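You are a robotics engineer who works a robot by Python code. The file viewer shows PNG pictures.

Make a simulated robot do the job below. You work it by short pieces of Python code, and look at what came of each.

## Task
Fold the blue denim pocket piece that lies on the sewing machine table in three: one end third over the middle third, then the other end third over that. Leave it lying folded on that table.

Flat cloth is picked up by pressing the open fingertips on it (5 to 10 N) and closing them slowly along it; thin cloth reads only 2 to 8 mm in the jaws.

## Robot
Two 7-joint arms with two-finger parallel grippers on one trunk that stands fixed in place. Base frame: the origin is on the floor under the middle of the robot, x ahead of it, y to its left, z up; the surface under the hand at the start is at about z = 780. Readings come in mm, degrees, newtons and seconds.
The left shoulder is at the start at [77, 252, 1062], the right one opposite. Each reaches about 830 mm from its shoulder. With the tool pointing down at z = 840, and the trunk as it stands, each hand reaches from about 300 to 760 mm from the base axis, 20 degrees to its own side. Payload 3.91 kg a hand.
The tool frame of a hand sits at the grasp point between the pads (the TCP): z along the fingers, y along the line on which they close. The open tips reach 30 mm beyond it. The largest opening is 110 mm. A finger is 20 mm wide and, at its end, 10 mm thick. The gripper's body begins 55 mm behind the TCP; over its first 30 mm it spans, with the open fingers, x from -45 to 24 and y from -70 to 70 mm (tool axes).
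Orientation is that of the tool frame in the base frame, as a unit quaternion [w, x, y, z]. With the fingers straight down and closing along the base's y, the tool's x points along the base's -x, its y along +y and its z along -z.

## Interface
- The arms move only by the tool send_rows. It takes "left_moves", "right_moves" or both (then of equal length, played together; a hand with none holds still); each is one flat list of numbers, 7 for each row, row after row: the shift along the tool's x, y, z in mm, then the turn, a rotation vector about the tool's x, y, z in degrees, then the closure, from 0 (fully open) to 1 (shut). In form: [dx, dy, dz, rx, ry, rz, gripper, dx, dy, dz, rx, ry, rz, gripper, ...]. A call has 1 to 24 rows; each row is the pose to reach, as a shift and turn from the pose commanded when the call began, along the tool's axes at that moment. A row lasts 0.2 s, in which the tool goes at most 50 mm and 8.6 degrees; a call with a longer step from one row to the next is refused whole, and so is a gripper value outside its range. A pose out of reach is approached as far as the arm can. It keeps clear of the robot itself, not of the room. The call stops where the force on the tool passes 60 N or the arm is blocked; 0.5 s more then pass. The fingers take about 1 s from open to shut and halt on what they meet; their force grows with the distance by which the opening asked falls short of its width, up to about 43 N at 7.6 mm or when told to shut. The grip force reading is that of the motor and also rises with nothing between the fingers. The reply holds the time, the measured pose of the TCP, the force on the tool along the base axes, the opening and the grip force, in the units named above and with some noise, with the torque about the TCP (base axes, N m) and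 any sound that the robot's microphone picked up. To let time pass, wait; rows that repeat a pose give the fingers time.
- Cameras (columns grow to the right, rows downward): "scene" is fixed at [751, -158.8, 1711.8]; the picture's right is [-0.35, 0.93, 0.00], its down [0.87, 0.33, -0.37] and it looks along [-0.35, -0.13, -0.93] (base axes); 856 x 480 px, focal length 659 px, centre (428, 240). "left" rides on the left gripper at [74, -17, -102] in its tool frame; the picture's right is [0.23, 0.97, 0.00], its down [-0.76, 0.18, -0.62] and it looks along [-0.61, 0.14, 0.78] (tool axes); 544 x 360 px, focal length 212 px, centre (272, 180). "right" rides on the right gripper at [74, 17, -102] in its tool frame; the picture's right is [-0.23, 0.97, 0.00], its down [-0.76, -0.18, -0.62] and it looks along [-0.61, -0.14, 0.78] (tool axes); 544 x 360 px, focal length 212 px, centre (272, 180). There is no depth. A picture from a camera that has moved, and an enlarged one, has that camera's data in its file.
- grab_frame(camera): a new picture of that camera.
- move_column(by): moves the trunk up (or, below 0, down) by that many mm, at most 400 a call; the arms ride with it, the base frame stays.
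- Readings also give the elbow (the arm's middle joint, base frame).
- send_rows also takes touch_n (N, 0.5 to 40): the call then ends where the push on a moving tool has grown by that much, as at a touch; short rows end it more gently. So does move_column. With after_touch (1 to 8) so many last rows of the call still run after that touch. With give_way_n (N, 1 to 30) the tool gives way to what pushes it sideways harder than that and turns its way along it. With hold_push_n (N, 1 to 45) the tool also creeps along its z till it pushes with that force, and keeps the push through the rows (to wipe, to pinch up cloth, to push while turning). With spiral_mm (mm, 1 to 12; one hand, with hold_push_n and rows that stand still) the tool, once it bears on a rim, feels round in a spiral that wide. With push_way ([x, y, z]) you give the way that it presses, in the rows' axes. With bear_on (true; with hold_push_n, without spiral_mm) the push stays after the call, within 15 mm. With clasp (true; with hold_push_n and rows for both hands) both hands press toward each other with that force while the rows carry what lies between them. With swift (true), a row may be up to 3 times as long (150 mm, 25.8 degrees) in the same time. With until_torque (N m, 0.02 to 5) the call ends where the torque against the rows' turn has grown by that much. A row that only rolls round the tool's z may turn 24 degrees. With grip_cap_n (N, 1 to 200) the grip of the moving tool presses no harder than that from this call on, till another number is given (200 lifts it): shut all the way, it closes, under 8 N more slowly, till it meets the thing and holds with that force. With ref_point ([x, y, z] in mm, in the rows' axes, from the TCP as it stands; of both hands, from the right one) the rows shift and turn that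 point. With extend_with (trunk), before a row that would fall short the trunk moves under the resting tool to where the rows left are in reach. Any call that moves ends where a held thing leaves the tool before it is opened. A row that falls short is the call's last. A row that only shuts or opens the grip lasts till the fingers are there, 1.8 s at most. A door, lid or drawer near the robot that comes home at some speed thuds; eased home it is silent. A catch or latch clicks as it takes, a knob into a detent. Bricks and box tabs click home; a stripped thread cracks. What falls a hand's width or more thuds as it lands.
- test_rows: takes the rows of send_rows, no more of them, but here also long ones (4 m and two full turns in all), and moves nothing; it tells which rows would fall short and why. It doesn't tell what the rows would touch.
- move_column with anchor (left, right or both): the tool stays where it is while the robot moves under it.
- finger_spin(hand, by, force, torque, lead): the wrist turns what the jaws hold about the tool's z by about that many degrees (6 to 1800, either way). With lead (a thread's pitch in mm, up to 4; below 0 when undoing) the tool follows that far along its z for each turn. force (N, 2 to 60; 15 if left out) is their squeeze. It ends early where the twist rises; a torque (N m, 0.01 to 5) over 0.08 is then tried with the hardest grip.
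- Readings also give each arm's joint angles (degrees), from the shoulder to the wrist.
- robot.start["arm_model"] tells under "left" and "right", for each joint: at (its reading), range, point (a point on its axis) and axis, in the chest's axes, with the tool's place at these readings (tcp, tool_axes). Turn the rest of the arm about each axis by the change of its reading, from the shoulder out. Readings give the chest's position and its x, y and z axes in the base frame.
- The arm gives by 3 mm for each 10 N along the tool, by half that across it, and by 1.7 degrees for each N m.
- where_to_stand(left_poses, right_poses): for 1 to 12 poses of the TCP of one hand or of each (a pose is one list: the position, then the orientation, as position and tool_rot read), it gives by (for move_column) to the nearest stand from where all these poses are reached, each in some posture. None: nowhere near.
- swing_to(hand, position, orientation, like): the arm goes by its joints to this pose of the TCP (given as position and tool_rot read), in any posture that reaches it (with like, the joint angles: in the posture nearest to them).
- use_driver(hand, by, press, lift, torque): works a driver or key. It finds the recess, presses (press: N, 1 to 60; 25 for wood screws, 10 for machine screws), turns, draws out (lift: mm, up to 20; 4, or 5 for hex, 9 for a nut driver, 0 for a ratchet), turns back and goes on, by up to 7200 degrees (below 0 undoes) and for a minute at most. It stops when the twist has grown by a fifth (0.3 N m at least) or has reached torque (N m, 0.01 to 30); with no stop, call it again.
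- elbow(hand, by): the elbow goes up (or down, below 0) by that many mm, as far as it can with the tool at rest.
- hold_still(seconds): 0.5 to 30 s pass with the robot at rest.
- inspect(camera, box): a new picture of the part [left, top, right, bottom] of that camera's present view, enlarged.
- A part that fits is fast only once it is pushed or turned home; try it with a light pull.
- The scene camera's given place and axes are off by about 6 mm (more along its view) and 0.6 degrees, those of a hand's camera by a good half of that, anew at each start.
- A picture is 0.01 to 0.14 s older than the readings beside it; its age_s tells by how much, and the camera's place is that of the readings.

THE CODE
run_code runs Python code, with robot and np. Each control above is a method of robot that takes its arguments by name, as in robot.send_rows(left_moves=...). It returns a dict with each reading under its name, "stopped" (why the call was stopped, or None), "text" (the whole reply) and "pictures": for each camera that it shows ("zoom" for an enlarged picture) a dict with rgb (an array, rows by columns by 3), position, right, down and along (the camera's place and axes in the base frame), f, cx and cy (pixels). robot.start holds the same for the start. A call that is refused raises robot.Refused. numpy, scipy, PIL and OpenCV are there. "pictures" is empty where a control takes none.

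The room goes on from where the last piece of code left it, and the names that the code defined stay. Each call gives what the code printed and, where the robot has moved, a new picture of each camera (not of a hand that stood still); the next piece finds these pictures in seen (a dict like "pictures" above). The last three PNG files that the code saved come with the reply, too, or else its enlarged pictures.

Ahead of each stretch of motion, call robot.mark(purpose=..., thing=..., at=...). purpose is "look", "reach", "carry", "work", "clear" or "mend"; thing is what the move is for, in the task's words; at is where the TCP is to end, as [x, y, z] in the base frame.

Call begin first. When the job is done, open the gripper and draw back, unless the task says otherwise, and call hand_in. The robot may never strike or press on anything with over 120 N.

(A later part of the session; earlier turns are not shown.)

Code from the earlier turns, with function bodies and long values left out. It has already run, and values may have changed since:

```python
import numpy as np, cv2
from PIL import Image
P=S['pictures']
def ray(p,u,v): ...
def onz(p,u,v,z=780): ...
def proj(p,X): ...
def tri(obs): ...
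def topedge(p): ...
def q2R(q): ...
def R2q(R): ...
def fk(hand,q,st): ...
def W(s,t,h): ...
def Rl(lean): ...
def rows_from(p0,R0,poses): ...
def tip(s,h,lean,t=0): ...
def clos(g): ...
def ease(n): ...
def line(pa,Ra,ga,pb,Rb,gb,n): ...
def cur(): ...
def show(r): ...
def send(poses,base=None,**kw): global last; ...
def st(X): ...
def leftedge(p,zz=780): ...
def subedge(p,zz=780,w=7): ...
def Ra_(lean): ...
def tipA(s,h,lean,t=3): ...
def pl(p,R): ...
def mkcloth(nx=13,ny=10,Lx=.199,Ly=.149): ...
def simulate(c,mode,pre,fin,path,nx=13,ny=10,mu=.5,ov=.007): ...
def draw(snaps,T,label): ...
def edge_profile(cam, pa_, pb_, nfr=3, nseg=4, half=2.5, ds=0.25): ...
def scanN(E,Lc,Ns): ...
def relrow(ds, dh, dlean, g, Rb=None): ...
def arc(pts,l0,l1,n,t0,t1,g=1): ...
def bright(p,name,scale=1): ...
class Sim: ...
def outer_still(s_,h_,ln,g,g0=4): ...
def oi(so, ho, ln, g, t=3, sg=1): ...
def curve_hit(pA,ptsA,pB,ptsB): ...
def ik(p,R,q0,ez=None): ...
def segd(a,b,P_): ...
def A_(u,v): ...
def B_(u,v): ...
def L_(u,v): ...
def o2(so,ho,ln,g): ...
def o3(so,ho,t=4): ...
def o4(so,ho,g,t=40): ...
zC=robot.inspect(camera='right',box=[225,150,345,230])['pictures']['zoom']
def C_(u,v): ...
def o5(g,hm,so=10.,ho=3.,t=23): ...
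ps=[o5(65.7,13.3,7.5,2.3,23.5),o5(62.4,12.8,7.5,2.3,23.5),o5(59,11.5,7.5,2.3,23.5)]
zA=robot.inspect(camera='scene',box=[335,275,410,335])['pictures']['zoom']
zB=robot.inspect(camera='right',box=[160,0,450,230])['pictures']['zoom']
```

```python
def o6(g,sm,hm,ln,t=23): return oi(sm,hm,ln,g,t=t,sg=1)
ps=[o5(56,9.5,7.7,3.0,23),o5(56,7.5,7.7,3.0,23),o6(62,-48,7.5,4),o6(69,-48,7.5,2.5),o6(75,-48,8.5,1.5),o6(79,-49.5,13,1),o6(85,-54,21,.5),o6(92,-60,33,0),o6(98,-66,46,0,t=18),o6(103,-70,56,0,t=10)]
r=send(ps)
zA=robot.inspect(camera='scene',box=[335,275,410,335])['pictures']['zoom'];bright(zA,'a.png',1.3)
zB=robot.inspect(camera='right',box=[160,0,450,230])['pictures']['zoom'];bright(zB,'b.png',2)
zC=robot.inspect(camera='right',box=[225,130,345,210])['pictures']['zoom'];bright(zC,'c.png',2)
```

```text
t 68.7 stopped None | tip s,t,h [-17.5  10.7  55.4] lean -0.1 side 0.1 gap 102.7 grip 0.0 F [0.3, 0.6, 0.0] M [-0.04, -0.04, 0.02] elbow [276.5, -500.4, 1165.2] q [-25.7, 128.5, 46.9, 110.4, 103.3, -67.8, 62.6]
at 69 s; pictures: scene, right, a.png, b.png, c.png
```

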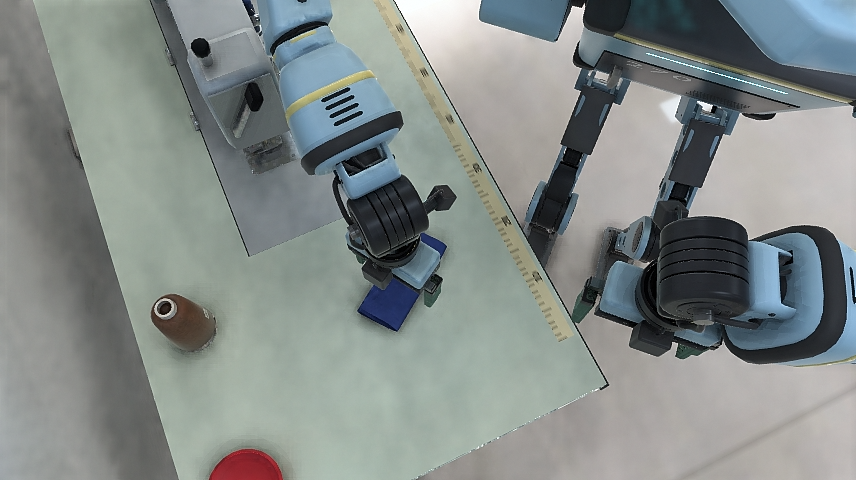

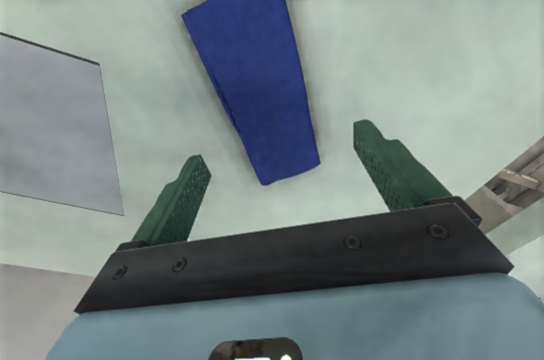

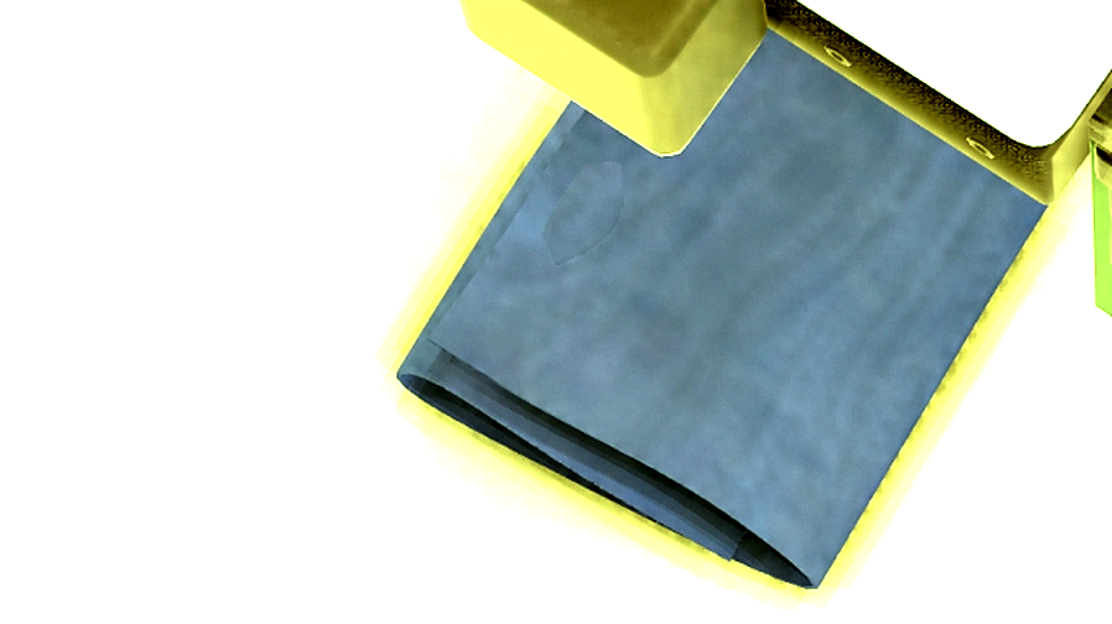

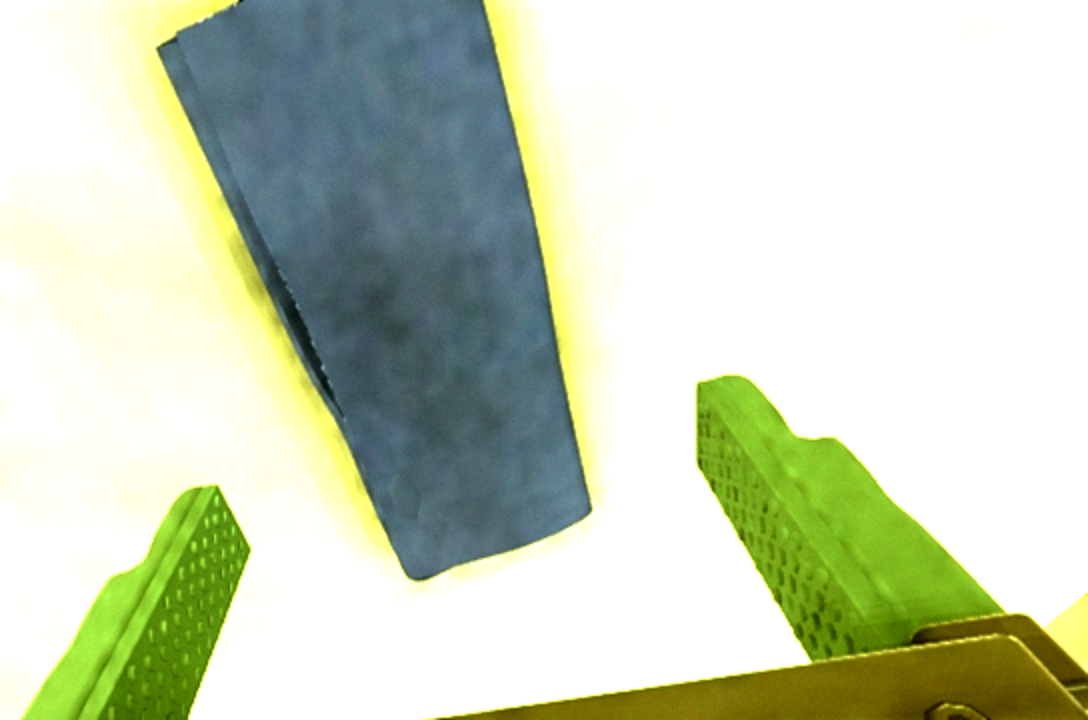

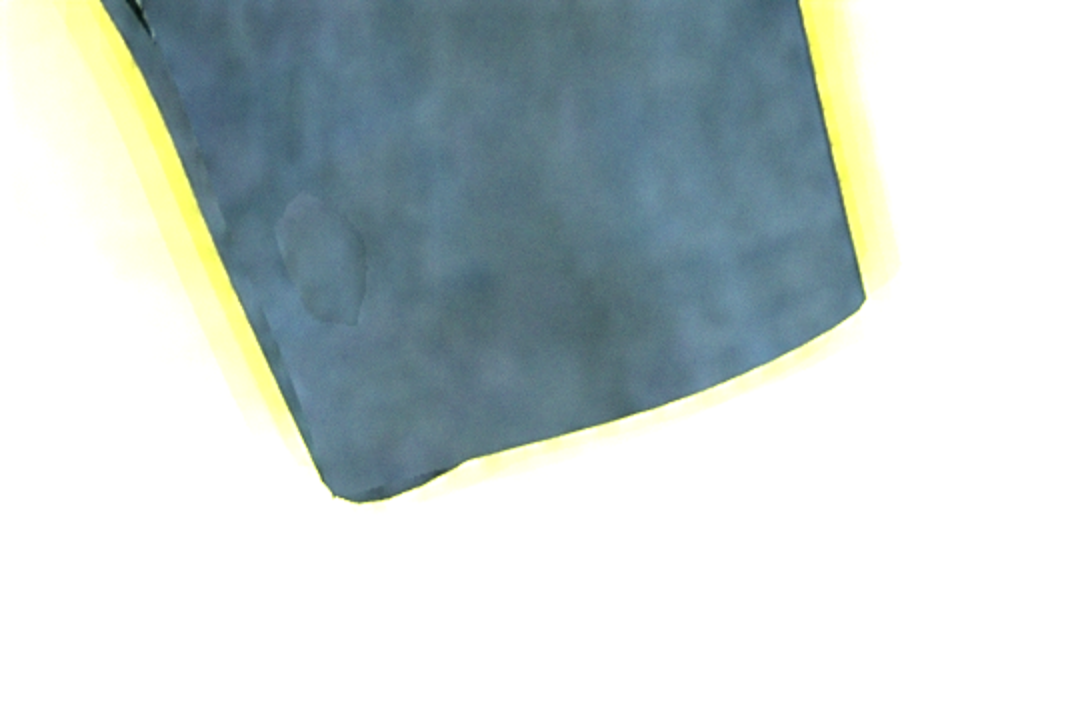

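```python
for nm,a,b in (('nose2 far',(816,588),(865,299)),('top corner',(429,341),(335,496)),('patch far tip',(556,264),(355,324)),('patch near tip',(613,162),(303,193))):
    X,e=tri([A_(*a),C_(*b)]);print(nm,st(X),e)
print('nose1 far',st(onz(*A_(396,375),790)),'inner corner',st(onz(*A_(731,561),787)))
for uv in [(156,48),(240,230),(340,430),(385,520)]: print('nose1',st(onz(*B_(*uv),790)))
for uv in [(176,36),(235,180),(298,300),(345,415)]: print('top edge',st(onz(*B_(*uv),798)))
for uv in [(485,5),(535,230),(568,400),(591,510)]: print('nose2',st(onz(*B_(*uv),787)))
def avg(cam,box,n=6):
    ims=[robot.inspect(camera=cam,box=box)['pictures']['zoom'] for _ in range(n)];p=dict(ims[0]);p['rgb']=np.mean([q['rgb'].astype(float) for q in ims],0);return p
pa_=avg('scene',[355,288,395,318]);bright(pa_,'a.png',1.3)
pb_=avg('right',[215,105,305,190]);bright(pb_,'b.png',2)
```

```text
nose2 far [18.8 67.8  3.8] [1.7, 1.7]
top corner [-44.2  72.3  15.7] [0.8, 0.8]
patch far tip [-37.   52.6  11. ] [1.1, 1.1]
patch near tip [-39.   35.8   9.8] [1.7, 1.7]
nose1 far [-47.3  77.8  10. ] inner corner [ 5.8 72.4  7. ]
nose1 [-58.9 -75.1  10. ]
nose1 [-56.1 -38.8  10. ]
nose1 [-49.6  17.3  10. ]
nose1 [-45.7  50.9  10. ]
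top edge [-51.6 -75.4  18. ]
top edge [-50.5 -49.6  18. ]
top edge [-46.2 -22.2  18. ]
top edge [-44.6   9.6  18. ]
nose2 [  9.3 -66.3   7. ]
nose2 [ 13.4 -21.9   7. ]
nose2 [16.4 24.6  7. ]
nose2 [19.4 64.4  7. ]
at 69 s; pictures: a.png, b.png
```

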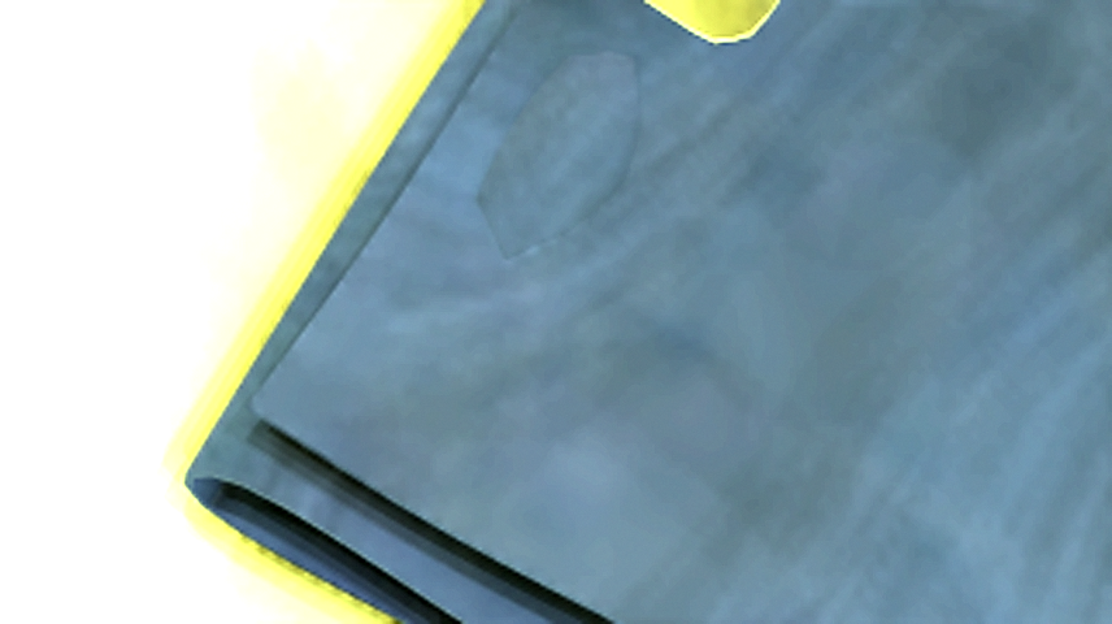

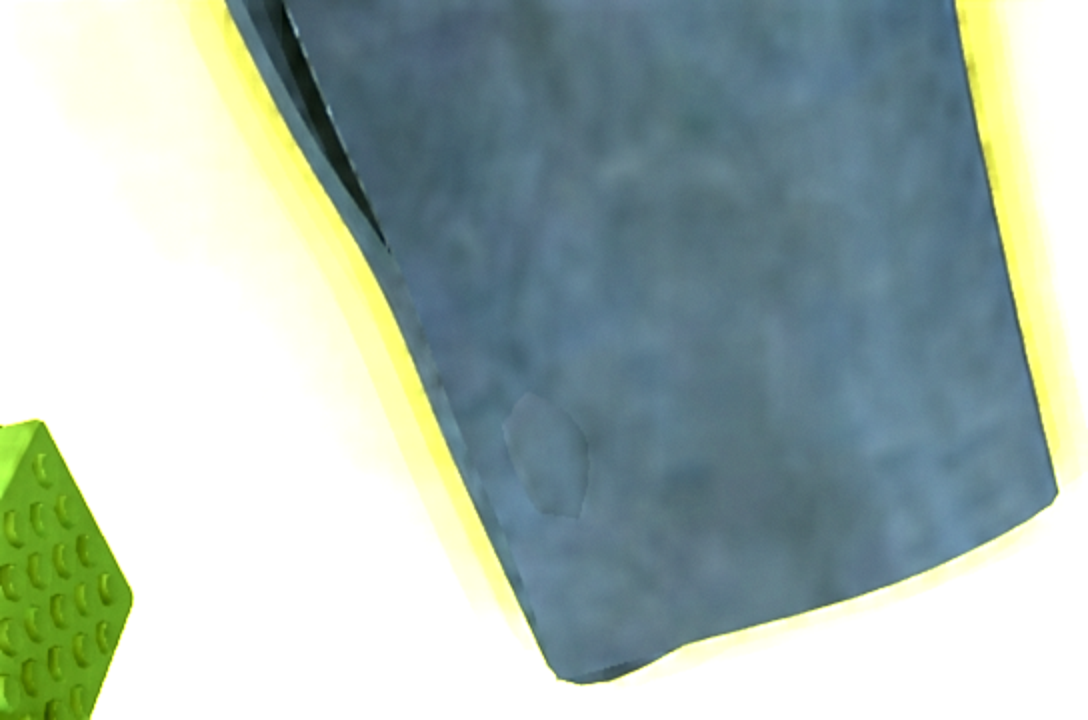

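```python
pa,Ra=cur();pb,Rb=tip(-25,190,0,-70)
ps=line(pa,Ra,clos(103),pb,Rb,0.,7)
print(robot.test_rows(right_moves=rows_from(pa,Ra,ps))['text'])
robot.mark(purpose='clear',thing='folded denim pocket piece',at=[float(x) for x in pb])
r=send(ps)
r=robot.hold_still(seconds=2)
zA=avg('scene',[335,220,470,345],3);bright(zA,'a.png',1.3)
full=robot.grab_frame(camera='right')['pictures']['right'];c=proj(full,W(-20,0,10));print(c)
zB=avg('right',[float(c[0]-75),float(c[1]-60),float(c[0]+75),float(c[1]+50)],3);bright(zB,'b.png',2)
```

```text
every row is in reach
t 70.4 stopped None | tip s,t,h [-26.6 -69.1 190.8] lean -0.1 side 0.1 gap 107.9 grip 0.1 F [-0.4, -0.2, -0.7] M [-0.05, 0.0, 0.01] elbow [207.5, -528.0, 1203.9] q [-5.5, 120.8, 52.6, 123.2, 115.6, -85.2, 68.2]
[286.05985431 127.45904536]
at 72 s; pictures: scene, right, a.png, b.png
```

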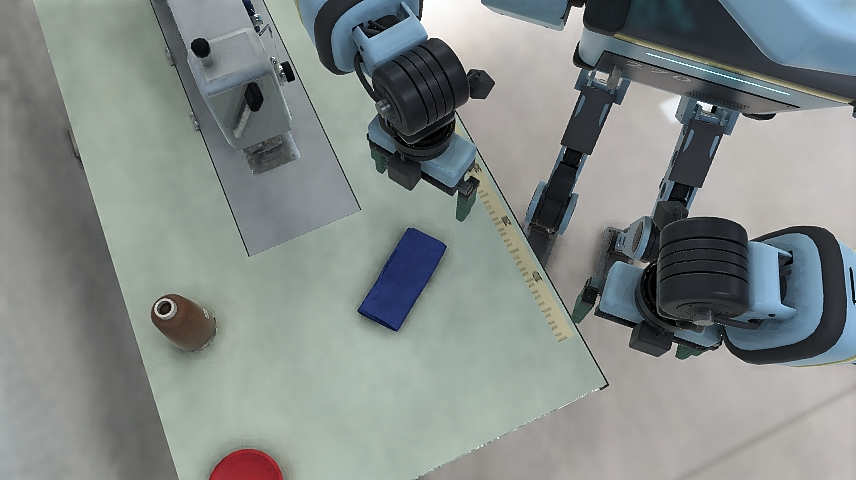

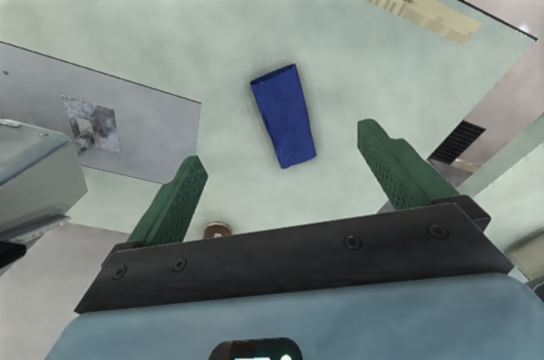

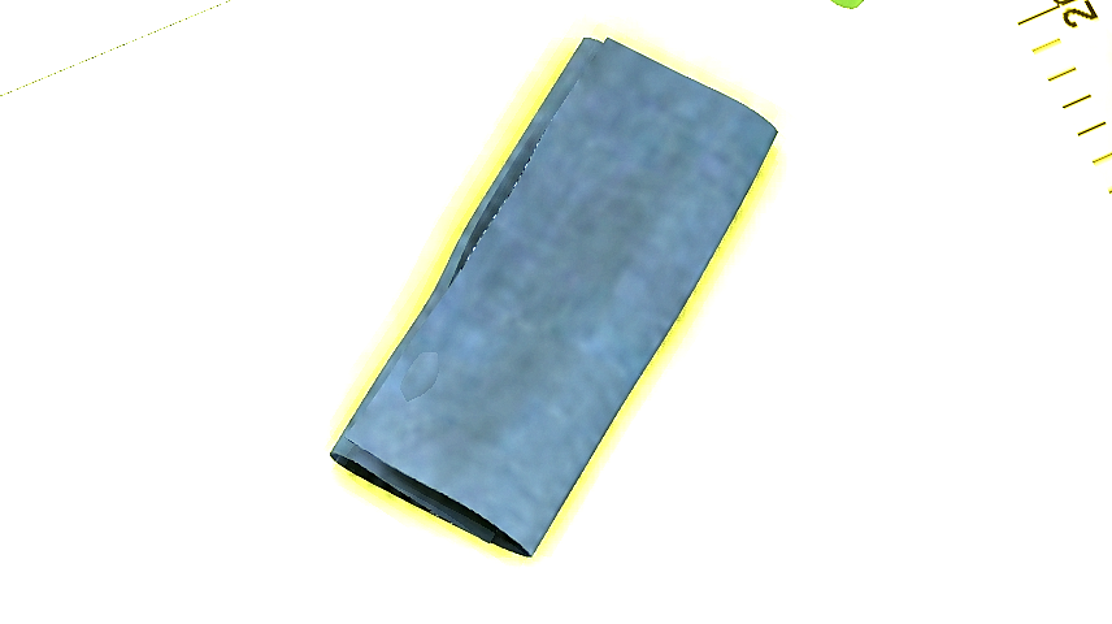

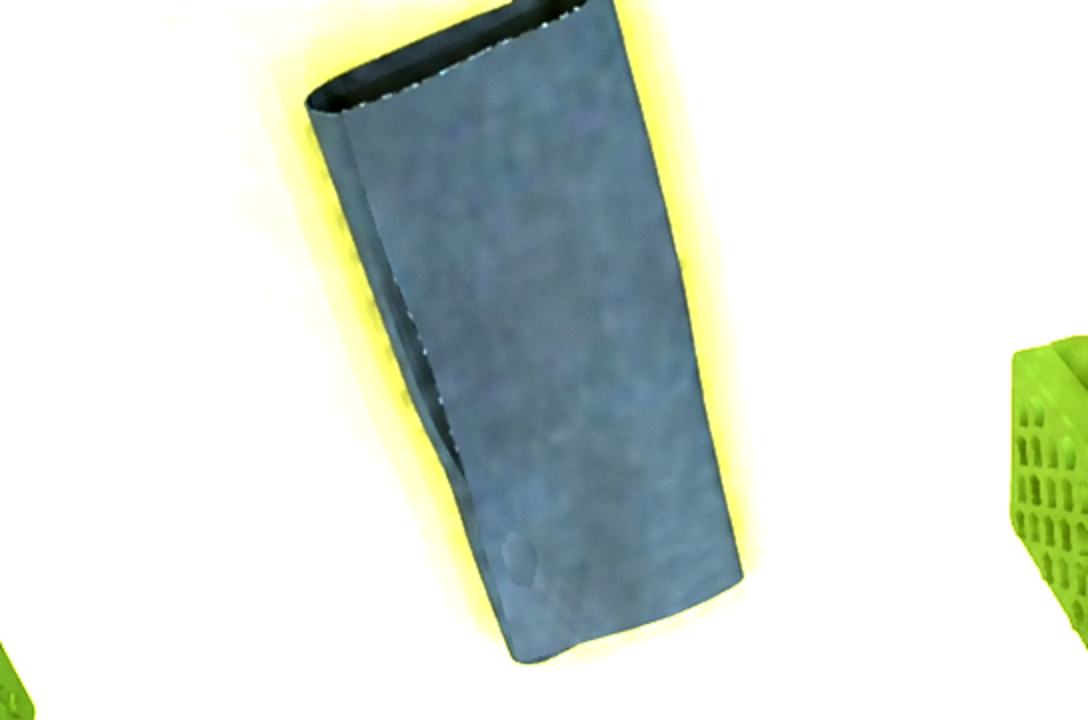

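```python
cs_=[st(onz(*A_(*uv),787)) for uv in [(584,37),(778,131),(531,556),(330,455)]];print([c.tolist() for c in cs_])
print('widths',np.linalg.norm(cs_[0]-cs_[1]).round(1),np.linalg.norm(cs_[2]-cs_[3]).round(1),'lengths',np.linalg.norm(cs_[1]-cs_[2]).round(1),np.linalg.norm(cs_[0]-cs_[3]).round(1))
zN=avg('right',[240,52,310,98],4);bright(zN,'b.png',2)
a=P['scene']['rgb'][:, :480];b=robot.grab_frame(camera='scene')['pictures']['scene']['rgb'][:, :480]
Image.fromarray(np.hstack([a,b])).save('cmp.png')
```

```text
[[-62.7, -71.8, 7.0], [3.2, -79.8, 7.0], [17.5, 68.8, 7.0], [-47.9, 77.4, 7.0]]
widths 66.4 66.0 lengths 149.3 149.9
at 72 s; pictures: b.png, cmp.png
```

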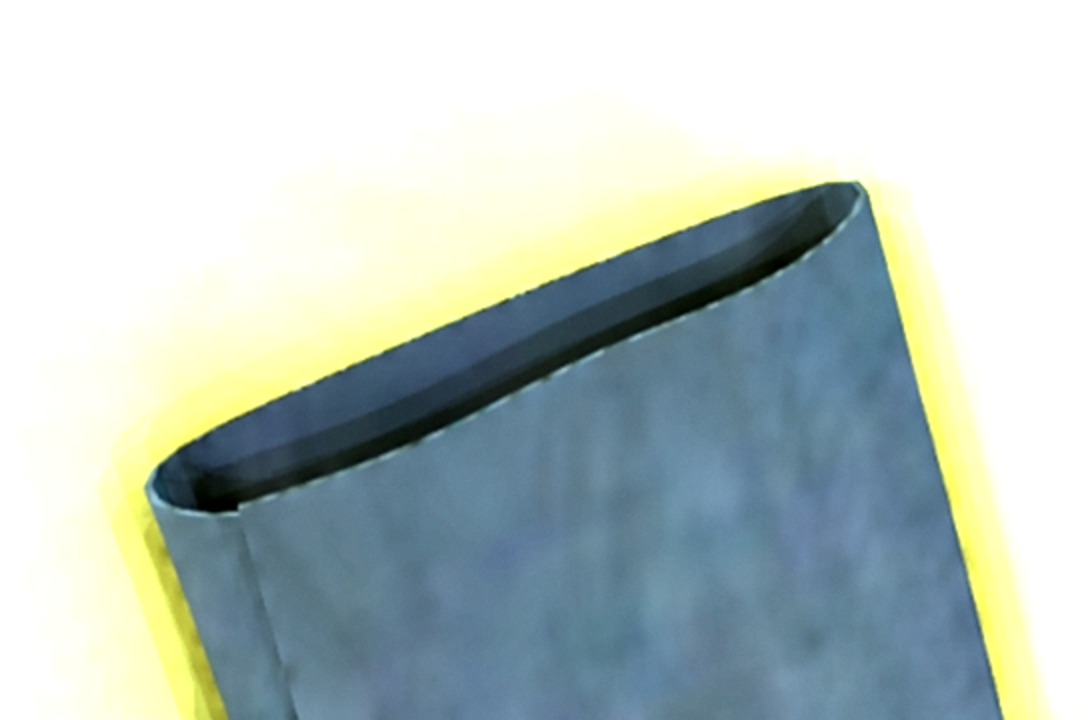

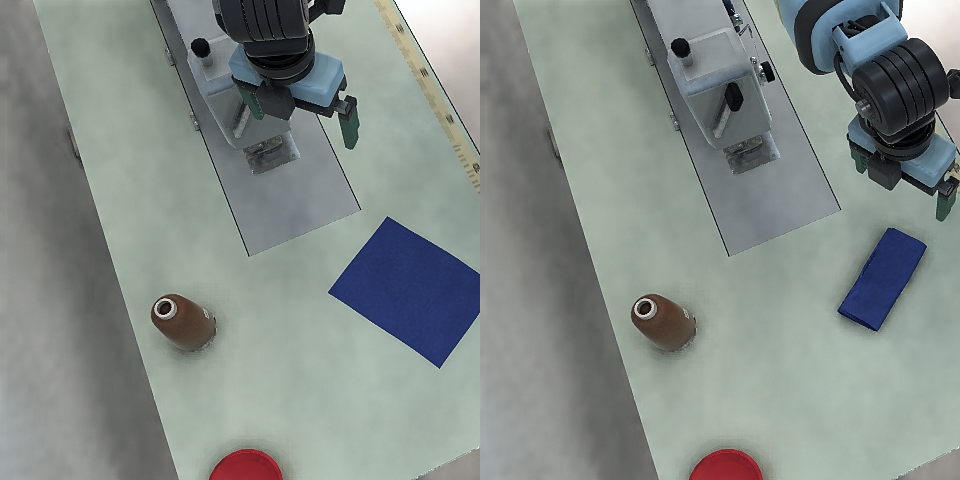

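Request:
hand_in()

```text
Handed in.
```

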